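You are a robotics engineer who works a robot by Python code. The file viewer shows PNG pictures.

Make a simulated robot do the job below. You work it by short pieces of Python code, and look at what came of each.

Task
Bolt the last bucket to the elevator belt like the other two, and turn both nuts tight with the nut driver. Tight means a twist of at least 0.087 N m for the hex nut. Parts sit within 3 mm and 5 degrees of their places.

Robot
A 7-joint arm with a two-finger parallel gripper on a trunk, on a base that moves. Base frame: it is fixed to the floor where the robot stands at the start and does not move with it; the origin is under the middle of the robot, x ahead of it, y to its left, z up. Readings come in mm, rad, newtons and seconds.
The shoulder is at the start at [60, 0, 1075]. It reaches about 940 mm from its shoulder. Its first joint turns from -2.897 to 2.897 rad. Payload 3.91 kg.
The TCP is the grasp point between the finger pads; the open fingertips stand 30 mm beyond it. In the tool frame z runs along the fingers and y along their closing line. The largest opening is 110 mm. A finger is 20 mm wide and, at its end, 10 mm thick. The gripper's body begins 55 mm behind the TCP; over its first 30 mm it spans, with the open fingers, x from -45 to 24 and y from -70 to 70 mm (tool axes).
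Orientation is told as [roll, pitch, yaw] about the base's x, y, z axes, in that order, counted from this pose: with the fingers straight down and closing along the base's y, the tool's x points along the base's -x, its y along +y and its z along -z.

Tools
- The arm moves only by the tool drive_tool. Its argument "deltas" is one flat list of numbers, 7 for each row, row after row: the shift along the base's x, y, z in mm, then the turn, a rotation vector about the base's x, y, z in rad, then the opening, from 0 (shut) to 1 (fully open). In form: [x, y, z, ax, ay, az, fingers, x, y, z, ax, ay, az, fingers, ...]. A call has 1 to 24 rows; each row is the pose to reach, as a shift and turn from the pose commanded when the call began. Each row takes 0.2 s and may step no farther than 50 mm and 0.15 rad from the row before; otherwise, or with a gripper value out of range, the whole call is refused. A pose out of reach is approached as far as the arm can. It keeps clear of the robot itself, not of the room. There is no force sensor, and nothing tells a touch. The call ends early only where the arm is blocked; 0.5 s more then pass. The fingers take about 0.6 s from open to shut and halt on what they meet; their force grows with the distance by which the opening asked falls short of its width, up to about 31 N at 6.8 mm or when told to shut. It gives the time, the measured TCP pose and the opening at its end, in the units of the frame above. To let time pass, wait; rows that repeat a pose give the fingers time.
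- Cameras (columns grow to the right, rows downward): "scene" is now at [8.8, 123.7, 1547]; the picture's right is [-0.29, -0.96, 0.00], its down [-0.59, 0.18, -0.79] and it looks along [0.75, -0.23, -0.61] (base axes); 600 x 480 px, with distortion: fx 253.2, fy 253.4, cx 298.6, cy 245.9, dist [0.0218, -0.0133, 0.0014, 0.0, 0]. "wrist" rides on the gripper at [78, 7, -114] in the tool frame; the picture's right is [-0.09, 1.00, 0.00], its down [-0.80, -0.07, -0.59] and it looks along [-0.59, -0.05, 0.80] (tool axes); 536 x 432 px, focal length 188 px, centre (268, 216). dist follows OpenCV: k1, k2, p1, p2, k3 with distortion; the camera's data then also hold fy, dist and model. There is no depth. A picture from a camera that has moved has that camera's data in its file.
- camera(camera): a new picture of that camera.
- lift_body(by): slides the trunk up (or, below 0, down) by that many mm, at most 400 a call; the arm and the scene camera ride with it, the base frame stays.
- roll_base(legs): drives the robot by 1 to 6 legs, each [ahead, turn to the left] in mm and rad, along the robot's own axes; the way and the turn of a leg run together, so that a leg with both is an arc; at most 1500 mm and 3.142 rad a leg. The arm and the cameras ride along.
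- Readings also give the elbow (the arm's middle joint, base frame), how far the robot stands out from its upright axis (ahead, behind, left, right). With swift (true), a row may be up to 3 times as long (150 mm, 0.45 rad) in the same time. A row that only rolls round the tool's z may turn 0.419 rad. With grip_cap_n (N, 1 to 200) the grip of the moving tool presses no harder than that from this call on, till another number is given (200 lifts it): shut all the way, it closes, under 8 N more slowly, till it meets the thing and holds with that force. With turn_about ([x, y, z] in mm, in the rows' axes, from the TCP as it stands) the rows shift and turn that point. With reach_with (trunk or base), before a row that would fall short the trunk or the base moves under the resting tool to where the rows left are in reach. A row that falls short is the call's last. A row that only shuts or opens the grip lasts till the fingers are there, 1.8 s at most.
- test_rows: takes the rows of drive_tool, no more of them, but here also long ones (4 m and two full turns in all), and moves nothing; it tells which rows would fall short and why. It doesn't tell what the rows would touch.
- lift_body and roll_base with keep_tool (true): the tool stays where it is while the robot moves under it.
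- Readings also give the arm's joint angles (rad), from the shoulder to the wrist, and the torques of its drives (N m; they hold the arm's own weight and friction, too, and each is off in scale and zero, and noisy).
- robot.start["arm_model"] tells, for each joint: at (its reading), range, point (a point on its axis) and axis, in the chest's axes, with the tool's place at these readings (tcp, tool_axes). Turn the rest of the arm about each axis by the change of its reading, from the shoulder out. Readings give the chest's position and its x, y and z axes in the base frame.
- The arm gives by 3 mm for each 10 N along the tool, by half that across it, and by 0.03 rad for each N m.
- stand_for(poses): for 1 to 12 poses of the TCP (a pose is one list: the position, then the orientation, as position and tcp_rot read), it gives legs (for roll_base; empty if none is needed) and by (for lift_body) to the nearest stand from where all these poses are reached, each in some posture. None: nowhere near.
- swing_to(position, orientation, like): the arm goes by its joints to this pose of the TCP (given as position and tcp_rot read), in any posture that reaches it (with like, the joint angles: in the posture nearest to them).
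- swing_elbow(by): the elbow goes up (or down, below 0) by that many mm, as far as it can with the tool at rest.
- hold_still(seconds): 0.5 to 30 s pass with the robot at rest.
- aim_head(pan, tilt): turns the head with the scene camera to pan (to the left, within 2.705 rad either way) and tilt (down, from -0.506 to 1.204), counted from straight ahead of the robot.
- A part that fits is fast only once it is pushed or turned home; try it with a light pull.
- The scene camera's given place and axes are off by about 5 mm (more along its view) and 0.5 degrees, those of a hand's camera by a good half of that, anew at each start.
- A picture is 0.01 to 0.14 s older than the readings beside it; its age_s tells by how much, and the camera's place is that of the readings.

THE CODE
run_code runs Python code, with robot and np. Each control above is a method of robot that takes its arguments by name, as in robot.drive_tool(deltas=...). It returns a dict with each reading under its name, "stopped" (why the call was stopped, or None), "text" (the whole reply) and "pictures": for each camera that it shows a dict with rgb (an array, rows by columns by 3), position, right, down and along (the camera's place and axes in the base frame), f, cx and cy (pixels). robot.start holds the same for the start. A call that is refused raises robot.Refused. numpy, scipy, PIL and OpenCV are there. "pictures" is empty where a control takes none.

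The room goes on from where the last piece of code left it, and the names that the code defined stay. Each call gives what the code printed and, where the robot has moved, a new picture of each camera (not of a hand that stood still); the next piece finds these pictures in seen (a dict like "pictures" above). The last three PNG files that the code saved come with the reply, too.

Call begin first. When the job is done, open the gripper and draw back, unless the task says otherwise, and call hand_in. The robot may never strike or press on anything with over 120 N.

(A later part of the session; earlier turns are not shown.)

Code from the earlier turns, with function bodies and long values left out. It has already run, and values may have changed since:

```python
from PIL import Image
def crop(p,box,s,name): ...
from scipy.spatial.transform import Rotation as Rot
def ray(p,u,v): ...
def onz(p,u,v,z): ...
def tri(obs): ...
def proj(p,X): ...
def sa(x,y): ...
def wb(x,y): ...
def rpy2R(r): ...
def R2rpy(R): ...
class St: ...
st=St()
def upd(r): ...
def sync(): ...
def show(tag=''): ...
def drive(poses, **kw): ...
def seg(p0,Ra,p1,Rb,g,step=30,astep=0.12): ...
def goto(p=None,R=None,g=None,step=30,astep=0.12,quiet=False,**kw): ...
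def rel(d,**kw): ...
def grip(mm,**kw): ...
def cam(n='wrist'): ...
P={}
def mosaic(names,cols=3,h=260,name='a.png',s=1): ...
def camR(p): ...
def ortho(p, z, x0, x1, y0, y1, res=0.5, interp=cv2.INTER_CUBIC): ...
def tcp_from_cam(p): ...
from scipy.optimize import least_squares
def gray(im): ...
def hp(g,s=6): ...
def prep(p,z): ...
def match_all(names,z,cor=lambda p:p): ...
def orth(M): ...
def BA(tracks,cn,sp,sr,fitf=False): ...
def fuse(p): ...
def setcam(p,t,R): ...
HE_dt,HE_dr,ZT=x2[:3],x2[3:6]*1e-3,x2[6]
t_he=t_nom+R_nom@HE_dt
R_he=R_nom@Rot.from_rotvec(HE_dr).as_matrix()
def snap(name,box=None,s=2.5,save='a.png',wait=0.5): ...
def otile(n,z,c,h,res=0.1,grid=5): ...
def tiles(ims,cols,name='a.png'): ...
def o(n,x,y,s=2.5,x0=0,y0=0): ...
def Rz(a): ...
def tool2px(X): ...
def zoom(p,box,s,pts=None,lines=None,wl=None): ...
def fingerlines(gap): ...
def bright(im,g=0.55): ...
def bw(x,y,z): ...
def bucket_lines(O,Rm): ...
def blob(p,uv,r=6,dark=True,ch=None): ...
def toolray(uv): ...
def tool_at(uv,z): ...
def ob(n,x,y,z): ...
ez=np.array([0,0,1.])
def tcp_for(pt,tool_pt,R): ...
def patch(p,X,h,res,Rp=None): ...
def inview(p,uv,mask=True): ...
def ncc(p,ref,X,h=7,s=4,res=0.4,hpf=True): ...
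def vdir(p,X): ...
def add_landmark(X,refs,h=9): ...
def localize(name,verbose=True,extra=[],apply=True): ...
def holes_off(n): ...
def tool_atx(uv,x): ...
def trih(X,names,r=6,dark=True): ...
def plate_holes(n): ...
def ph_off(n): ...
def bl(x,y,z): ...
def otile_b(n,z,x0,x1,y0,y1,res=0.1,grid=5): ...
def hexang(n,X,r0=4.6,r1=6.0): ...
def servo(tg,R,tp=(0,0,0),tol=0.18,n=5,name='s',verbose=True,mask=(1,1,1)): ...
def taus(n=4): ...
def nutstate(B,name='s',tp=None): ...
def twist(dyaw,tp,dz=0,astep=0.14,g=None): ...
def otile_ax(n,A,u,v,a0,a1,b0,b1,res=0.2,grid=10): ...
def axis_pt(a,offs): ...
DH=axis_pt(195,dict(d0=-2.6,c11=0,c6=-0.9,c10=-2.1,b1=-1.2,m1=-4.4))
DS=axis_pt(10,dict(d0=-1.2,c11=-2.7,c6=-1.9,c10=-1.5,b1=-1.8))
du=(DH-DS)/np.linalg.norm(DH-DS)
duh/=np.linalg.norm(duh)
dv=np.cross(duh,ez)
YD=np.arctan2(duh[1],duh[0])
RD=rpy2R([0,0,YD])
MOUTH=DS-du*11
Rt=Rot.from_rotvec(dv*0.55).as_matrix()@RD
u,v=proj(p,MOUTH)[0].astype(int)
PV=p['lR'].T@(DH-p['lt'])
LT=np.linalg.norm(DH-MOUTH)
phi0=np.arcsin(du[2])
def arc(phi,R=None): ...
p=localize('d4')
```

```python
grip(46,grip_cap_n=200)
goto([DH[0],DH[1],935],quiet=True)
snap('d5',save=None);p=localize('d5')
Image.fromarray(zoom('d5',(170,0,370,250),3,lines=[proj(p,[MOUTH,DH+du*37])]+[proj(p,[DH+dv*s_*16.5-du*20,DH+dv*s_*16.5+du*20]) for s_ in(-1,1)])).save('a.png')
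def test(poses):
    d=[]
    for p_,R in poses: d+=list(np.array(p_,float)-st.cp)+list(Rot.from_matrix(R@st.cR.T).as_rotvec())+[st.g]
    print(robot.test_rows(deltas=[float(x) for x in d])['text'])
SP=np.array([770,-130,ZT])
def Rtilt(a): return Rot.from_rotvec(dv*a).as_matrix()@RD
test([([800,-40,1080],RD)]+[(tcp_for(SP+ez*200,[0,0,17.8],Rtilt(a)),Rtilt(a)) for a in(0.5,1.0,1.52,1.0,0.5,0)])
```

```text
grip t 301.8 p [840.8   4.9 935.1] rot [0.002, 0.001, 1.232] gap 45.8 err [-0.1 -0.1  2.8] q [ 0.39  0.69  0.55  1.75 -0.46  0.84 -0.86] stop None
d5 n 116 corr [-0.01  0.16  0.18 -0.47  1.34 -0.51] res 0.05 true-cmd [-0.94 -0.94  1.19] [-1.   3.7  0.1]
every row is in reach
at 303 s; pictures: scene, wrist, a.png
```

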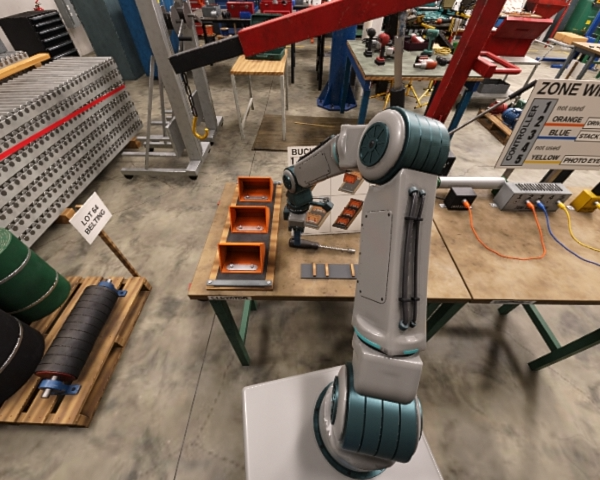

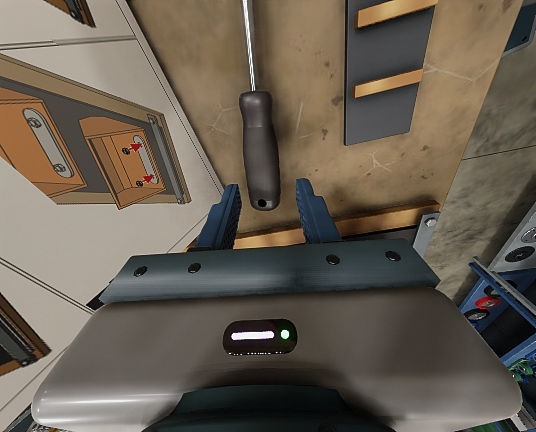

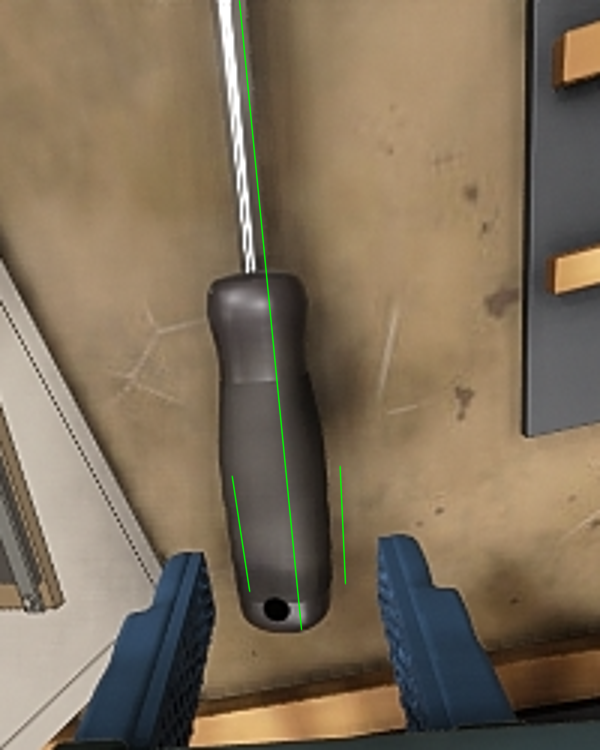

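```python
DH0,MOUTH0=DH.copy(),MOUTH.copy()
DH=DH0+dv*3.9;MOUTH=MOUTH0+dv*1.6
du=(DH-MOUTH)/np.linalg.norm(DH-MOUTH);duh=np.array([du[0],du[1],0]);duh/=np.linalg.norm(duh);dv=np.cross(duh,ez)
YD=np.arctan2(duh[1],duh[0]);RD=rpy2R([0,0,YD]);print(YD)
goto([DH[0],DH[1],905],RD,g=44/110,step=10,quiet=True)
goto([DH[0]+0.3,DH[1],893],step=4)
snap('d6',save=None);p=localize('d6');PV=p['lR'].T@(DH-p['lt']);print(PV);t0_=taus(3)
grip(36);grip(0)
snap('d7',save=None);localize('d7')
rel(ez*25-dv*5,step=6)
snap('d8',save=None);localize('d8');print(t0_,taus(3),st.gap)
tiles([zoom(n,(190,0,350,250),3,lines=[tool2px([PV,PV+[195,0,9.4]])]) for n in('d6','d7','d8')],3)
```

```text
1.2194151832353723
 t 305.3 p [847.4  10.1 893. ] rot [0.002, 0.004, 1.223] gap 43.7 err [0.6 0.9 0. ] q [ 0.35  0.76  0.5   1.74 -0.5   0.77 -0.82] stop None
d6 n 89 corr [-0.95 -0.42  1.15  0.04 -0.1   0.84] res 0.06 true-cmd [-0.12  0.43  0.63] [-2.   3.9  3.5]
[ 0.40825065 -0.02946187 18.25717071]
grip t 307.9 p [847.3  10.  892.9] rot [0.002, 0.004, 1.215] gap 35.5 err [ 0.5  0.8 -0.1] q [ 0.34  0.76  0.5   1.74 -0.5   0.77 -0.81] stop None
grip t 308.6 p [847.4  10.1 892.7] rot [0.002, 0.004, 1.215] gap 32.7 err [ 0.6  0.9 -0.3] q [ 0.34  0.76  0.5   1.74 -0.5   0.77 -0.81] stop None
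d7 n 91 corr [-0.42 -0.85  0.72 -0.45  0.4  -0.21] res 0.07 true-cmd [0.11 0.66 0.34] [-2.9  4.5 -5.8]
 t 310.4 p [843.2  11.3 918.3] rot [0.002, 0.001, 1.215] gap 32.5 err [1.  0.4 0.3] q [ 0.36  0.71  0.52  1.75 -0.47  0.81 -0.83] stop None
d8 n 104 corr [-1.41 -0.18  0.14  2.57  0.2  -0.87] res 0.06 true-cmd [-0.23 -0.28  0.5 ] [ 2.7  2.1 -5.3]
[-1.00333333e+00 -2.27300000e+01  2.55333333e+00 -6.95666667e+00
  1.00000000e-02 -2.50000000e-01  3.33333333e-02] [ -0.92       -22.64         2.52333333  -7.57        -0.03333333
  -0.20333333   0.03333333] 32.5
at 312 s; pictures: scene, wrist, a.png
```

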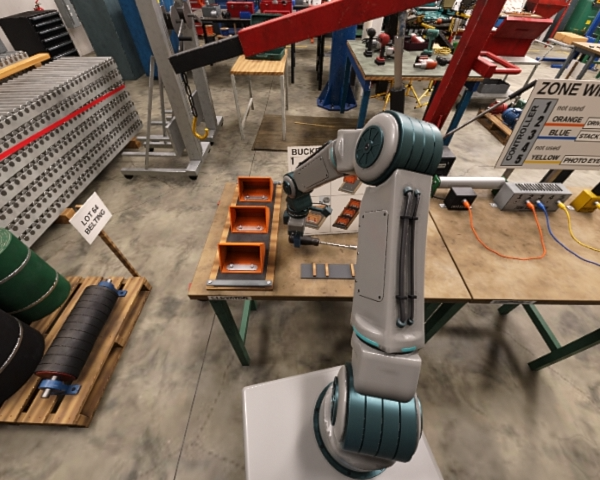

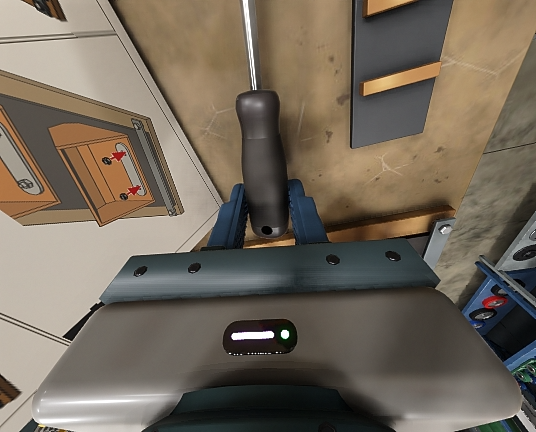

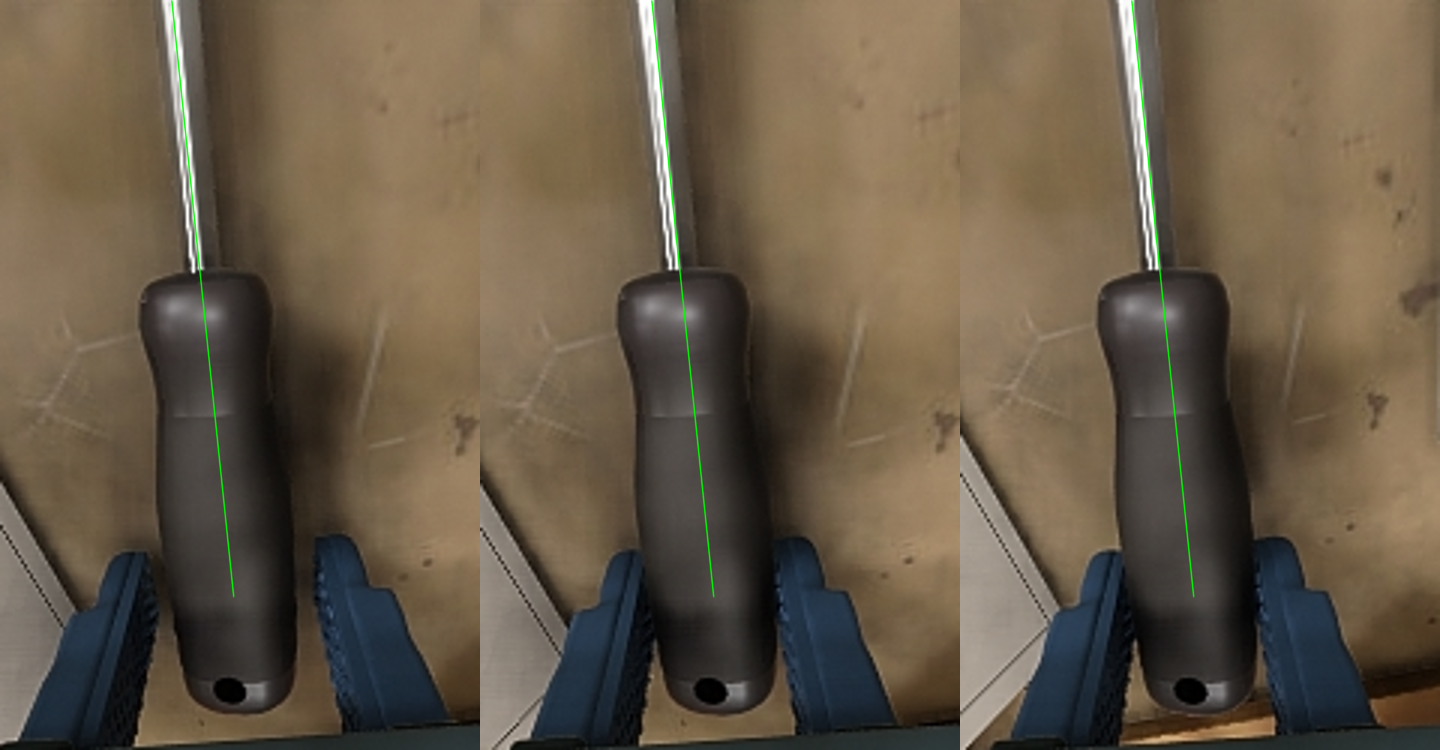

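```python
PV=np.array([0.4,0,18.2])
goto([815,10,1000],step=20,quiet=True)
goto([790,-40,1105],step=25,quiet=True)
def pivot_rows(c0,c1,a0,a1,astep=0.08,g=0):
    n=max(1,int(np.ceil(max(abs(a1-a0)/astep,np.linalg.norm(c1-c0)/25))));rows=[]
    for k in range(1,n+1):
        R=Rtilt(a0+(a1-a0)*k/n);rows.append((c0+(c1-c0)*k/n-R@PV,R,g))
    return rows
drive(pivot_rows(st.cp+st.cR@PV,SP+ez*228,0,0.8));show()
drive(pivot_rows(SP+ez*228,SP+ez*228,0.8,1.5226));show();print(st.r['elbow'])
snap('d9',save=None);s_=cam('scene')
crop(s_,(270,130,430,300),5,'a.png')
```

```text
t 317.9 p [ 765.6 -142.6 1100.8] rot [-0.001, -0.801, 1.221] gap 32.5 err [-0.  -0.6  0.3] q [ 1.27  0.52  0.86  1.8   0.46  1.13 -1.91] stop None
 t 320.4 p [ 762.5 -146.4 1089.7] rot [0.032, -1.525, 1.187] gap 32.5 err [-1.2  0.7  0.9] q [ 1.43  0.94  0.99  1.83  0.77  1.25 -2.2 ] stop None
[393.7, -310.9, 1284.8]
at 321 s; pictures: scene, wrist, a.png
```

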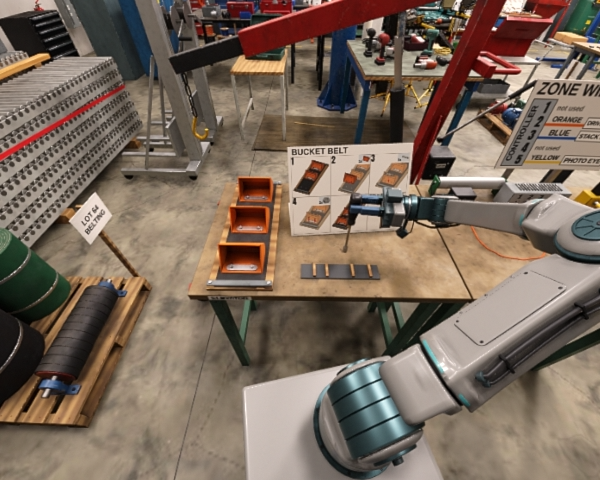

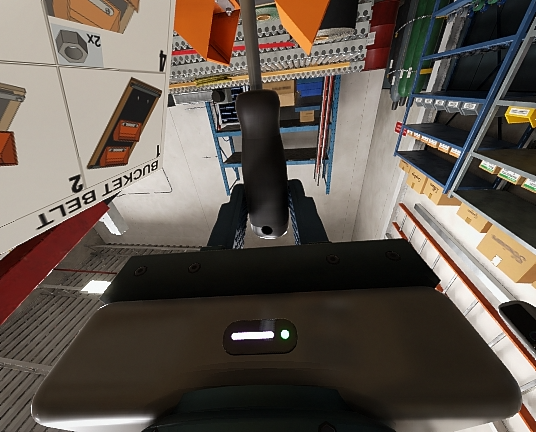

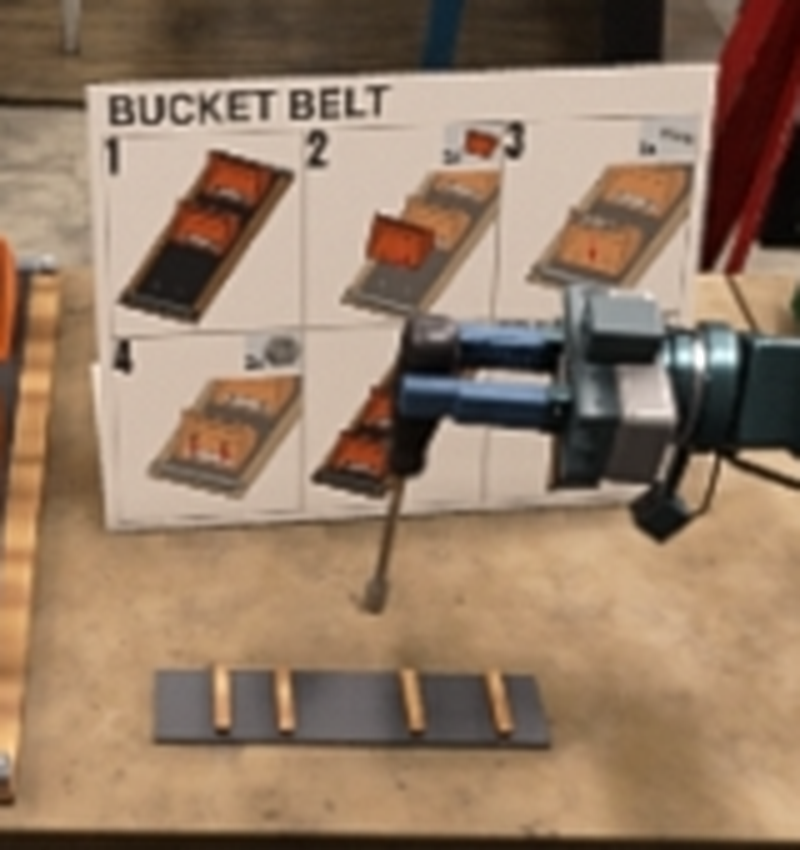

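```python
rel(-ez*27,step=8,quiet=True);T0=taus(3);print(T0.round(2),st.p-st.cp)
for k in range(9):
    rel(-ez*1,quiet=True);T=taus(2);print(round((st.cp+st.cR@PV)[2]-ZT,1),(T-T0).round(2),(st.p-st.cp).round(1))
    if T[1]-T0[1]>1.3: break
snap('d10',save=None)
```

```text
[-1.010e+00 -2.096e+01  7.170e+00 -4.510e+00  1.100e+00  4.000e-01
  2.000e-02] [ 0.1504397  -0.94998869  0.44023046]
200.0 [-0.02 -0.1   0.12 -0.12 -0.02 -0.01  0.02] [ 0.2 -0.6  0.5]
199.0 [ 0.04 -0.    0.1  -0.11  0.   -0.02  0.02] [ 0.2 -0.6  1.5]
198.0 [ 0.1  -0.06  0.07 -0.01  0.    0.   -0.02] [-0.4  0.4  0.7]
197.0 [ 0.11  0.1  -0.04  0.07 -0.02 -0.02  0.04] [-0.3 -0.   0.5]
196.0 [ 0.04  0.06  0.05 -0.   -0.01 -0.02  0.  ] [-0.2 -0.1  1.2]
195.0 [-0.41  1.07 -1.45  0.76 -0.66 -0.4   0.02] [-0.2  0.2  2. ]
194.0 [-0.49  1.79 -2.41  1.14 -1.15 -0.69  0.02] [-0.2 -0.5  2.4]
at 334 s; pictures: scene, wrist
```

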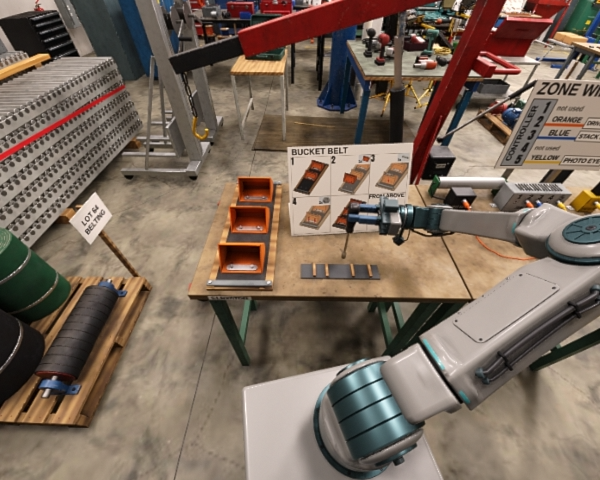

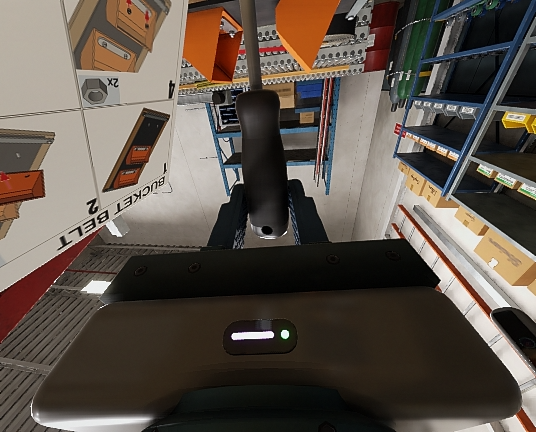

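```python
prof=[(0,7),(21,7),(27,3.5),(126,3.5),(126,8),(129,12),(134,13.1),(141,12.8),(149,12.5),(160,15),(172,16.6),(200,16.8),(221,16.2),(229,13),(233,7)]
def drv_lines(tip,ax,full=False):
    # tip and axis (tip -> butt) in the tool frame
    L=[[],[]];rings=[]
    for a,r in prof:
        c=tip+ax*a;w=t_he-c;w-=ax*(w@ax);w/=np.linalg.norm(w);v=np.cross(ax,w)
        L[0].append(c+v*r);L[1].append(c-v*r)
        if a in(0,21,129,149,229): rings.append([c+r*(v*np.cos(t)+w*np.sin(t)) for t in np.linspace(0,np.pi,13)])
    out=[]
    for l in L+rings:
        l=np.array(l);ok=((l-t_he)@R_he)[:,2]>25
        if ok.sum()>1: out.append(tool2px(l[ok]))
    return out
def drv_from(theta,a_piv=196,off=0):
    d=np.array([np.sin(theta),0,np.cos(theta)]);n=np.array([np.cos(theta),0,-np.sin(theta)])
    return PV+n*off+d*a_piv,-d
grip(0,grip_cap_n=7);print((taus(2)-T0).round(2),st.gap)
c=st.cp+st.cR@PV;aa=1.5226
drive(pivot_rows(c,c-ez*0.5,aa,aa-0.2,astep=0.04));aa-=0.2;show()
snap('d11',save=None);print(st.tau-T0)
tiles([bright(zoom('d10',(190,0,350,250),3.5,lines=drv_lines(*drv_from(1.5226)))),bright(zoom('d11',(190,0,350,250),3.5,lines=drv_lines(*drv_from(aa))))],2)
crop(cam('scene'),(270,130,430,300),4,'b.png')
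```

```text
grip t 334.4 p [ 763.6 -147.8 1058.8] rot [-0.033, -1.529, 1.255] gap 32.9 err [-0.1 -0.7  4. ] q [ 1.41  1.    0.96  1.83  0.74  1.23 -2.25] stop None
[-0.45  1.75 -2.5   1.09 -1.14 -0.66  0.07] 32.9
 t 336.9 p [ 764.  -145.5 1061. ] rot [0.003, -1.331, 1.22] gap 32.7 err [0.  1.  3.2] q [ 1.39  0.87  0.93  1.83  0.68  1.18 -2.18] stop None
[ 0.44333333  1.91333333 -2.63       -0.47       -0.93       -0.67666667
 -0.15      ]
at 337 s; pictures: scene, wrist, a.png, b.png
```

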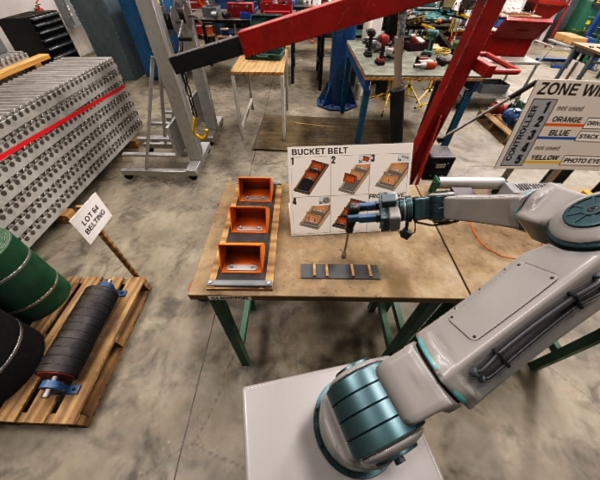

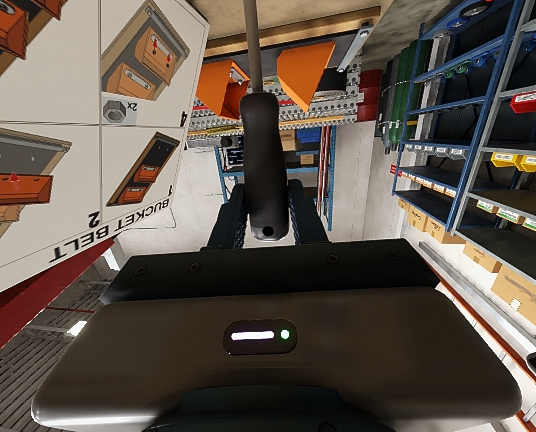

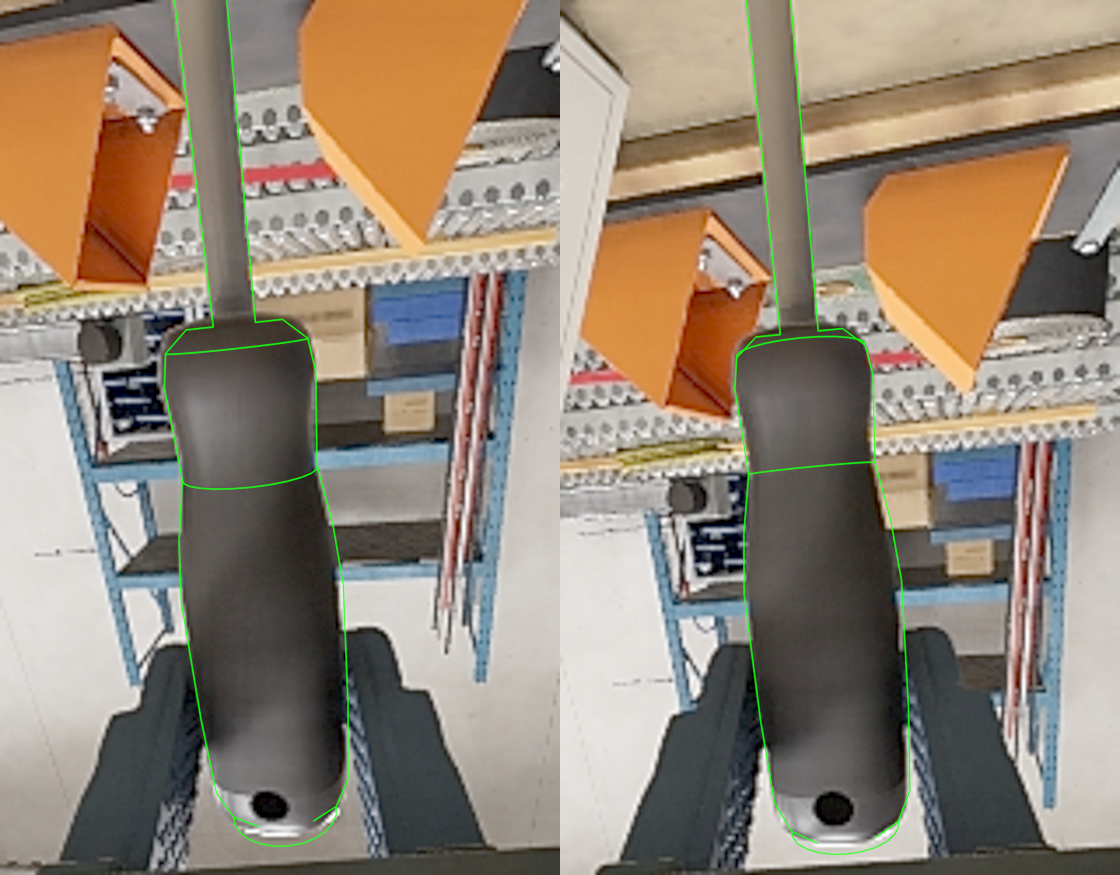

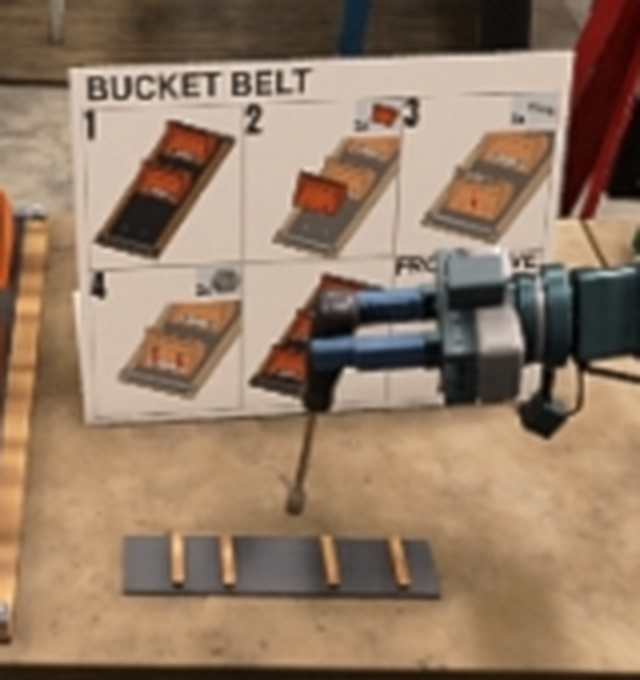

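```python
ims=[]
for k in range(3):
    c=st.cp+st.cR@PV
    drive(pivot_rows(c,c,aa,aa-0.22,astep=0.04));aa-=0.22
    snap('d12',save=None);show();print(st.tau.round(2))
    ims.append(bright(zoom('d12',(200,0,340,250),3.5,lines=drv_lines(*drv_from(aa)))))
tiles(ims,3)
crop(cam('scene'),(270,130,430,300),4,'b.png')
```

```text
t 339.5 p [ 763.4 -144.8 1062.7] rot [0.001, -1.111, 1.221] gap 31.9 err [-1.1  0.3  1.1] q [ 1.34  0.73  0.89  1.84  0.6   1.13 -2.1 ] stop None
[-8.100e-01 -1.828e+01  3.990e+00 -5.910e+00  3.400e-01 -1.600e-01
  1.000e-02]
 t 341.6 p [ 764.2 -141.7 1066.5] rot [-0.001, -0.889, 1.22] gap 31.9 err [-1.   1.3  1.6] q [ 1.27  0.6   0.84  1.84  0.5   1.08 -2.  ] stop None
[-5.900e-01 -1.799e+01  3.680e+00 -7.620e+00  6.700e-01 -9.000e-02
 -1.000e-02]
 t 343.8 p [ 765.4 -140.3 1068.1] rot [-0.004, -0.664, 1.22] gap 31.9 err [-0.9 -0.1  0.5] q [ 1.18  0.5   0.78  1.84  0.37  1.03 -1.87] stop None
[ -1.03 -17.03   2.67  -8.1    0.52  -0.13   0.05]
at 344 s; pictures: scene, wrist, a.png, b.png
```

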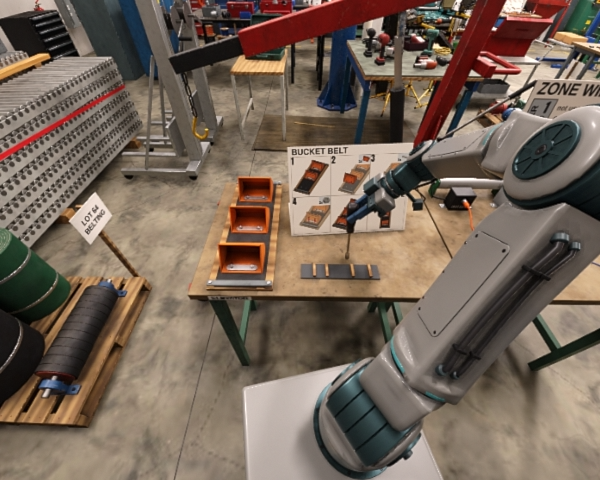

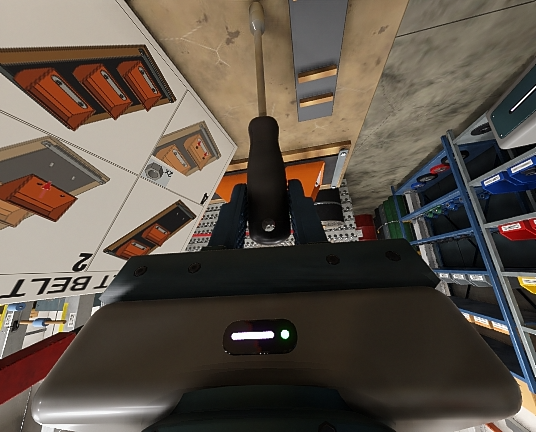

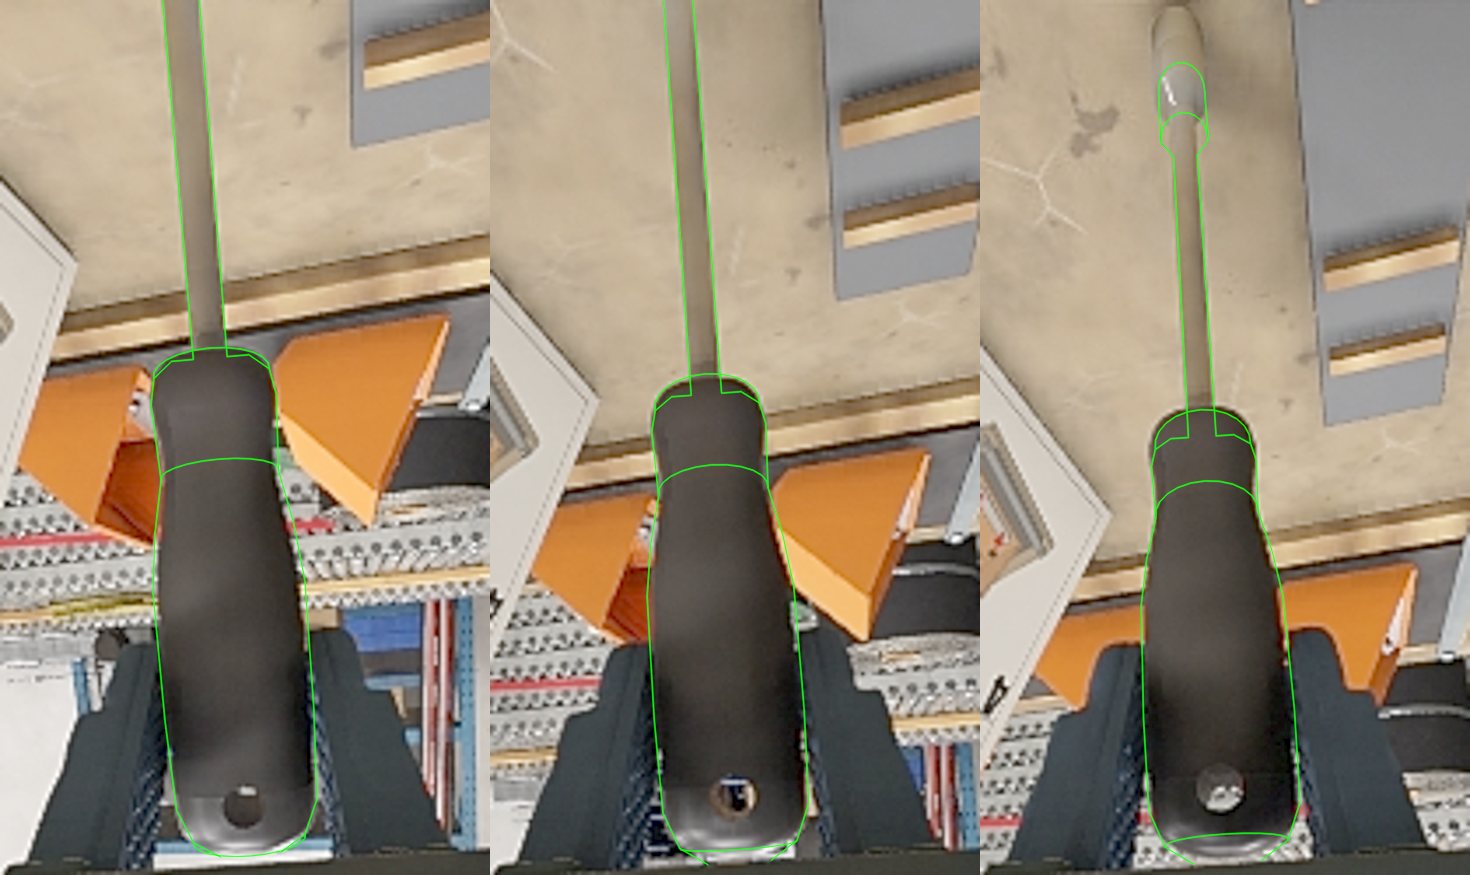

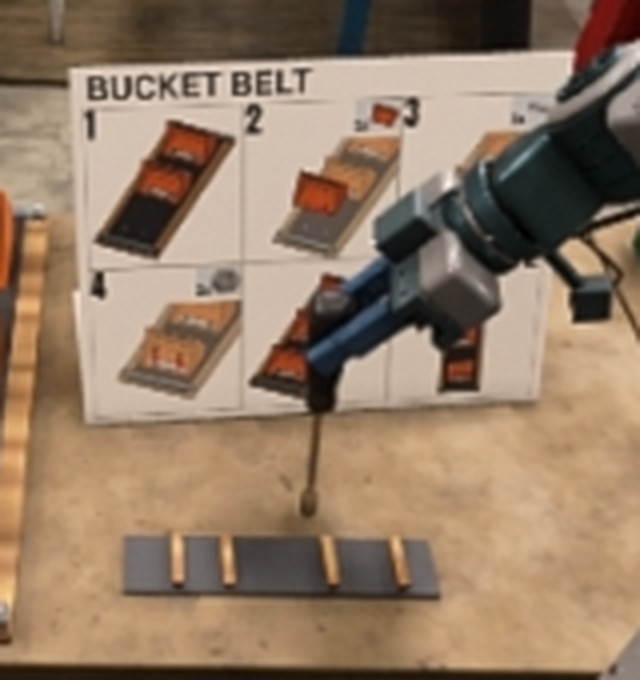

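```python
p=localize('d12')
edge=onz(p,256.3,1.5,ZT);tipw=edge+duh*7;print(tipw,p['lt']+p['lR']@PV)
c=st.cp+st.cR@PV
c1=np.array([tipw[0]*0+c[0],c[1],c[2]])+duh*((tipw-c)@duh);c1[2]=c[2]-0.8
drive(pivot_rows(c,c1,aa,aa-0.12,astep=0.02));aa-=0.12
ims=[]
snap('d13',save=None);show();print(st.tau.round(2));ims.append(bright(zoom('d13',(200,0,340,250),3.5,lines=drv_lines(*drv_from(aa,194)))))
c=st.cp+st.cR@PV
drive(pivot_rows(c,c-ez*0.8,aa,aa-0.2,astep=0.04));aa-=0.2
snap('d14',save=None);show();print(st.tau.round(2));ims.append(bright(zoom('d14',(200,0,340,250),3.5,lines=drv_lines(*drv_from(aa,194)))))
tiles(ims,2)
crop(cam('scene'),(270,130,430,300),4,'b.png')
```

```text
d12 n 93 corr [-0.68  0.24  0.53  1.9   1.18  1.47] res 0.07 true-cmd [-0.93 -0.21  0.62] [ 1.2 -1.7  0.3]
[ 763.48543104 -141.44736803  859.48340044] [ 769.09134805 -130.19608086 1053.61941741]
 t 345.9 p [ 760.6 -150.7 1069.5] rot [-0.003, -0.542, 1.218] gap 31.9 err [-1.8 -0.   1.5] q [ 1.13  0.45  0.74  1.83  0.28  1.03 -1.81] stop None
[ -0.6  -15.29   1.73  -7.2    0.21  -0.26  -0.05]
 t 347.7 p [ 763.7 -147.6 1071. ] rot [-0.003, -0.35, 1.216] gap 31.9 err [ 0.1 -0.   2.3] q [ 1.01  0.39  0.67  1.83  0.13  1.01 -1.66] stop None
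[ -1.1  -15.31   1.15  -7.47  -0.06  -0.24   0.11]
at 348 s; pictures: scene, wrist, a.png, b.png
```

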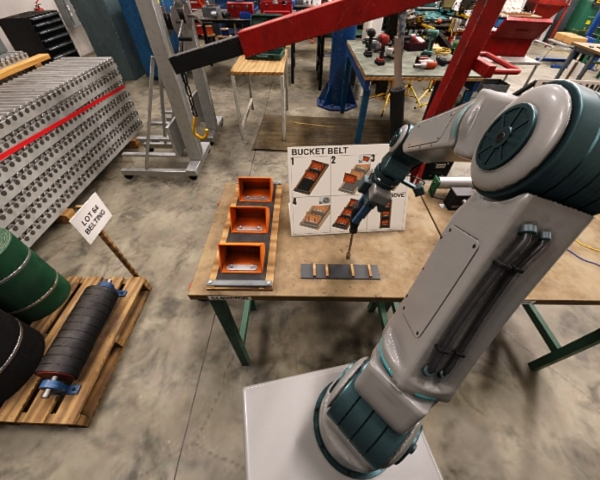

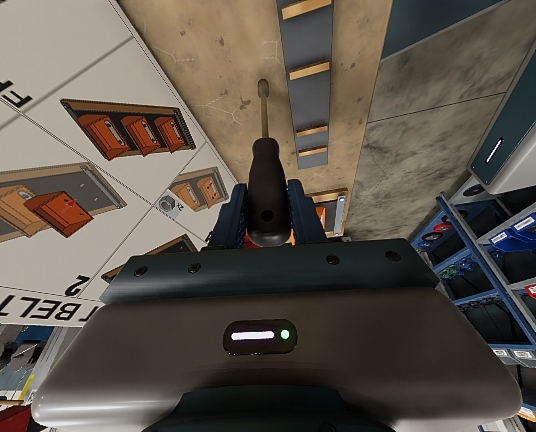

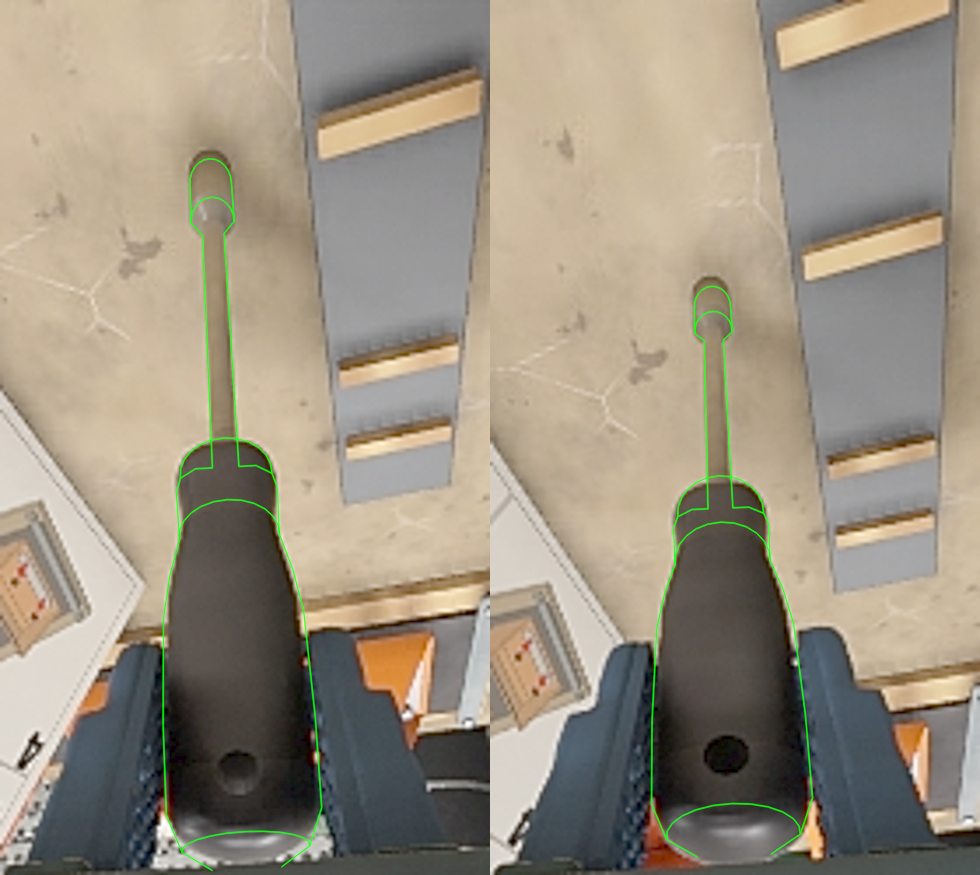

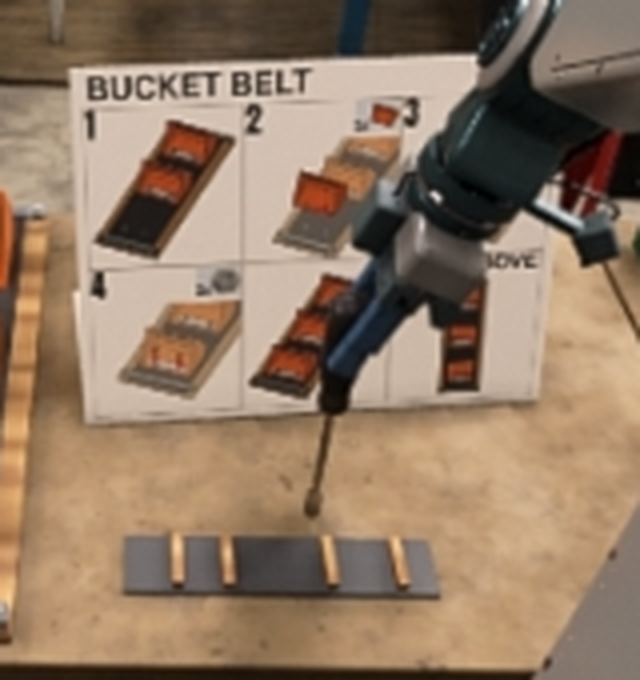

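```python
c=st.cp+st.cR@PV
drive(pivot_rows(c,c-ez*0.5-duh*3,aa,0.08,astep=0.04));aa=0.08
snap('d15',save=None);show();print(st.tau.round(2));p=localize('d15')
tiles([bright(zoom('d15',(230,110,305,250),7,lines=l)) for l in(None,drv_lines(*drv_from(aa,193.5)))],2)
```

```text
t 350.1 p [ 762.4 -145.7 1071.3] rot [0.0, -0.082, 1.216] gap 31.9 err [-1.7  0.3  2.2] q [ 0.83  0.35  0.59  1.82 -0.13  1.02 -1.42] stop None
[ -1.08 -15.11   0.62  -7.7   -0.13  -0.27   0.05]
d15 n 76 corr [ 0.42 -0.58  0.27  0.06  0.19  0.44] res 0.05 true-cmd [-0.71 -0.54  1.95] [ 3.2  0.1 -2. ]
at 350 s; pictures: scene, wrist, a.png
```

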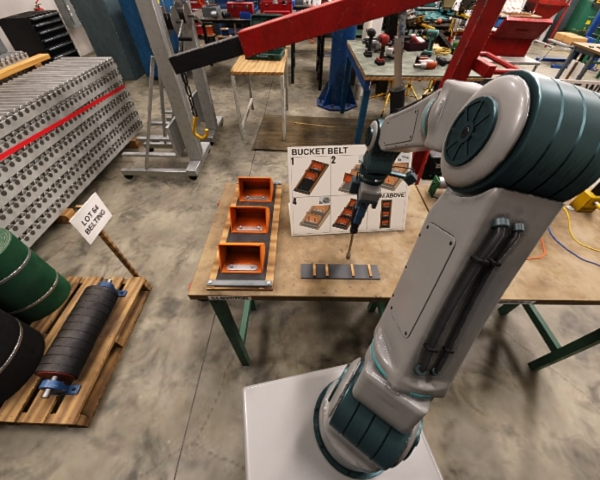

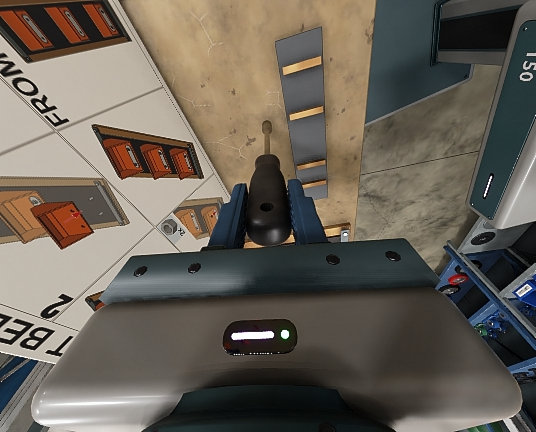

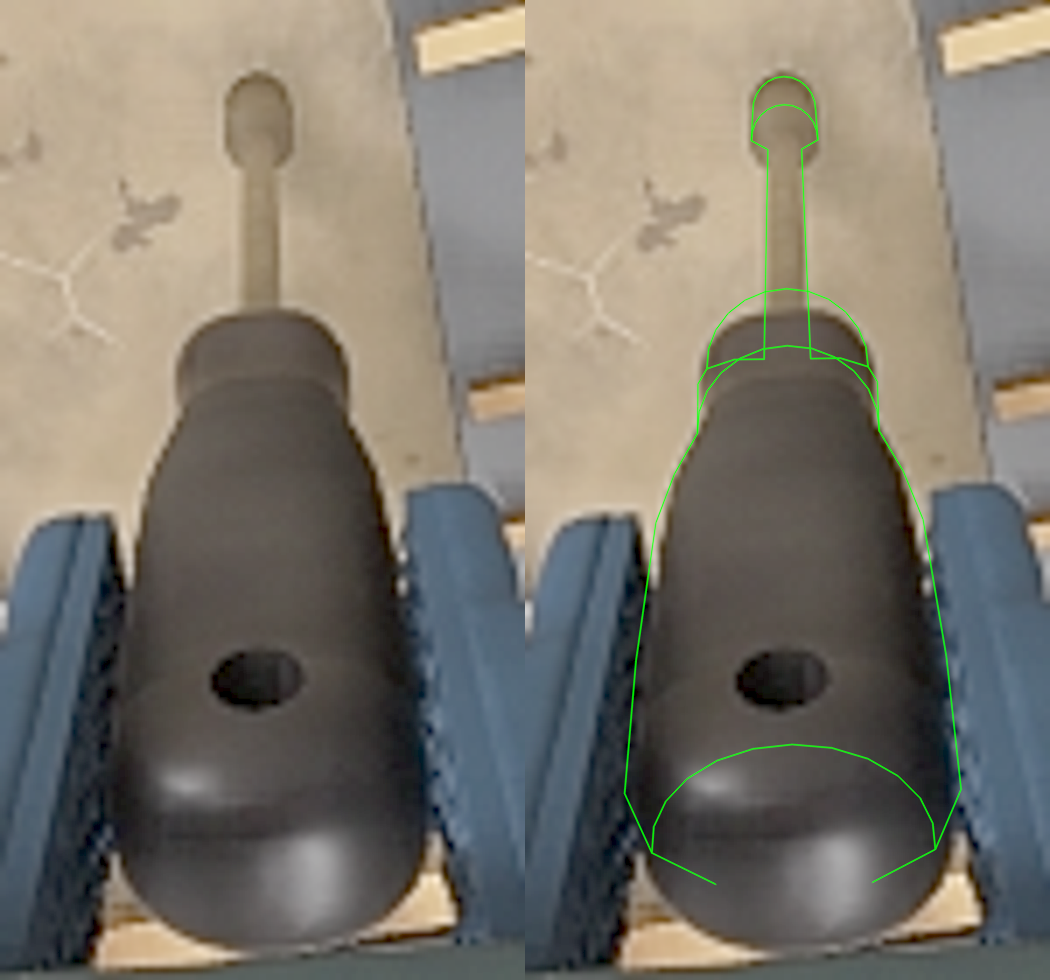

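```python
def feat_a(uv,rad,tip,ax):
    n=np.array([-ax[2],0,ax[0]]);n=n if n@(t_he-tip)>0 else -n
    d=toolray(uv);s=((tip+n*rad-t_he)@n)/(d@n);X=t_he+d*s;return (X-tip)@ax,X[1]
tp,ax=drv_from(1.5226,196.3)
hole8=blob('d8',(266.5,230),8)[0];print(hole8,feat_a(hole8,15.3,tp,ax),'ring',feat_a((261.5,137.8),12,tp,ax))
A_HOLE=feat_a(hole8,15.3,tp,ax)[0];A_RING=feat_a((261.5,137.8),12,tp,ax)[0]
def fit_drv(n,hole,ring_v,tip_v,tipz=None):
    p=P[n]
    def f(x):
        tip=np.array([x[0],0,x[1]]);ax=-np.array([np.sin(x[2]),0,np.cos(x[2])]);nn=np.array([np.cos(x[2]),0,-np.sin(x[2])])
        r=[tool2px(tip+ax*A_HOLE+nn*15.3)[0,1]-hole[1],tool2px(tip+ax*A_RING+nn*12)[0,1]-ring_v,tool2px(tip+nn*7)[0,1]-tip_v]
        if tipz is not None: r.append(((p['lt']+p['lR']@tip)[2]-tipz)*3)
        return r
    s=least_squares(f,[10,210,0.05]);x=s.x
    print('tip x,z',x[:2].round(2),'theta',x[2].round(4),'axis x at z=5:',(x[0]-(x[1]-5)*np.tan(x[2])).round(2),'res',np.round(s.fun,2));return x
h=blob('d15',(266.2,206.6),9)[0];print(h)
fit_drv('d15',h,110+378/7-.5,110+72/7-.5,ZT);fit_drv('d15',h,110+378/7-.5,110+72/7-.5)
```

```text
[266.26465399 229.81912347] (np.float64(215.24544152653195), np.float64(-2.5962709418190535)) ring (np.float64(148.89407232649023), np.float64(0.8430678809217698))
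[266.03456995 206.70552196]
tip x,z [ 16.85 210.85] theta 0.1117 axis x at z=5: -6.24 res [ 0.05 -0.09  0.04 -0.  ]
tip x,z [ 16.74 211.88] theta 0.1143 axis x at z=5: -7.01 res [ 0. -0. -0.]
at 350 s; pictures: none, as the robot has not moved
```

```python
c=st.cp+st.cR@PV
drive(pivot_rows(c,c-duh*6,aa,0,astep=0.015));aa=0
snap('d16',save=None);show();print(st.tau.round(2));p=localize('d16')
def drv_tz(x): return np.array([x[0],0,x[1]]),-np.array([np.sin(x[2]),0,np.cos(x[2])])
tiles([bright(zoom('d16',(240,125,295,250),8,lines=l)) for l in(None,drv_lines(*drv_tz([-5,212,0])))],2)
```

```text
t 352.0 p [ 761.7 -151.9 1071.4] rot [-0.002, -0.004, 1.216] gap 31.9 err [-0.9 -1.6  2.3] q [ 0.78  0.35  0.56  1.82 -0.21  1.03 -1.36] stop None
[-5.900e-01 -1.489e+01  3.000e-01 -8.230e+00 -1.900e-01 -3.300e-01
  1.000e-02]
d16 n 72 corr [-0.47  1.06  0.42  0.97  0.73 -0.36] res 0.06 true-cmd [-1.33 -0.32  1.76] [ 3.2 -3.5 -2.7]
at 352 s; pictures: scene, wrist, a.png
```

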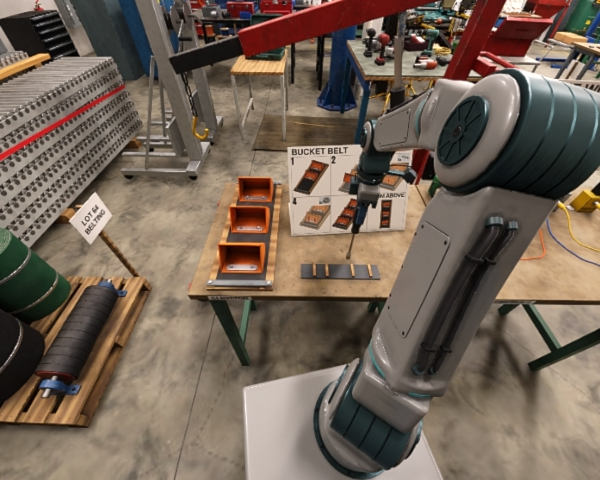

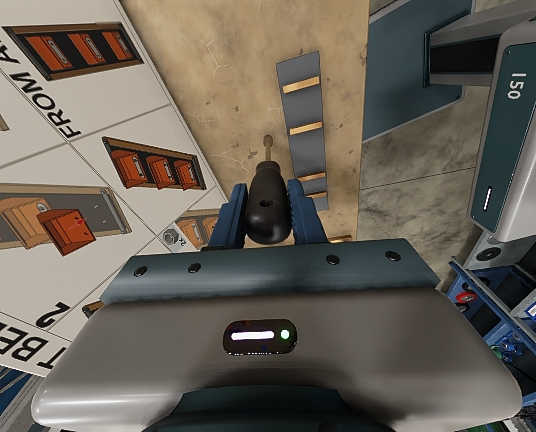

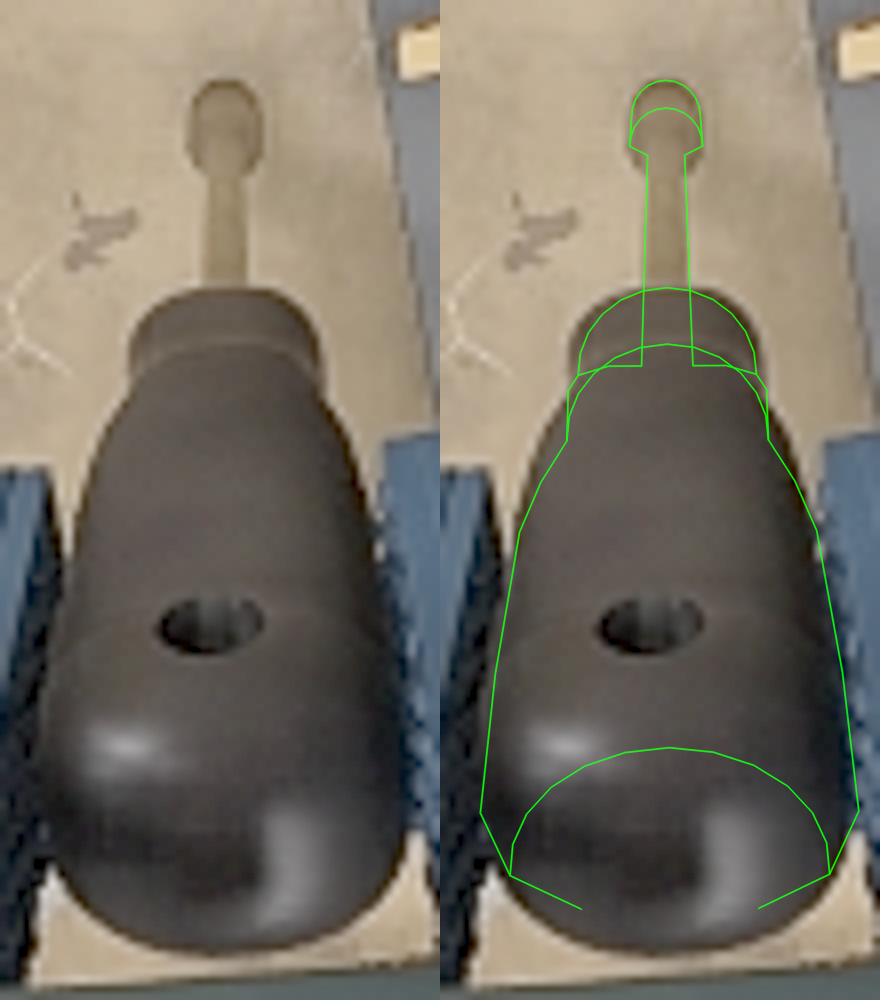

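```python
rel(ez*1.0,quiet=True)
grip(0,grip_cap_n=200)
snap('d17',save=None);p=localize('d17');print(st.tau.round(2),p['lt'][2]-ZT)
rel(ez*6,step=2,quiet=True);snap('d18',save=None);localize('d18');T0=taus(3);print(T0.round(2))
for k in range(9):
    rel(-ez*(3 if k==0 else 0.7),quiet=True);snap('s',save=None);p=localize('s',verbose=False);print(round(st.cp[2]-ZT,2),round(p['lt'][2]-ZT,2),(st.tau-T0).round(2))
    if st.tau[1]-T0[1]>1.2:break
P['d19']=P['s']
tiles([bright(zoom(n,(255,128,281,165),18,lines=l)) for n,l in(('d17',None),('d18',None),('d18',drv_lines(*drv_tz([-5,212,0]))))],3)
```

```text
grip t 352.8 p [ 761.6 -151.7 1071.4] rot [-0.004, -0.004, 1.216] gap 31.6 err [-1.  -1.4  1.3] q [ 0.78  0.34  0.56  1.82 -0.21  1.03 -1.36] stop None
d17 n 70 corr [-0.59  1.08  0.38  0.97  0.89 -0.66] res 0.06 true-cmd [-1.44 -0.12  0.73] [ 2.3 -4.  -3.2]
[ -0.98 -16.32   1.1   -8.71   0.03  -0.24   0.02] 211.32992281925328
d18 n 75 corr [-0.47 -0.24  0.49  1.07  1.78 -0.8 ] res 0.06 true-cmd [-0.83  0.    0.95] [ 1.3 -2.4 -2.8]
[-1.040e+00 -1.665e+01  1.000e+00 -9.350e+00  1.000e-02 -2.500e-01
  3.000e-02]
213.6 214.01 [ 0.27 -0.6  -0.24 -0.25  0.    0.   -0.01]
212.9 213.52 [ 0.08 -0.05  0.26 -0.18 -0.02  0.01  0.04]
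212.2 213.04 [ 0.05 -0.27 -0.17  0.18  0.    0.    0.01]
211.5 212.6 [ 0.35 -0.11 -0.14  0.11  0.04  0.02 -0.01]
210.8 211.27 [ 0.19 -0.43  0.07  0.51 -0.02 -0.03 -0.01]
210.1 211.24 [ 0.03 -0.02 -0.09  0.32 -0.02  0.02  0.  ]
209.4 211.25 [-0.08  1.25 -0.51  1.48  0.    0.14 -0.01]
at 363 s; pictures: scene, wrist, a.png
```

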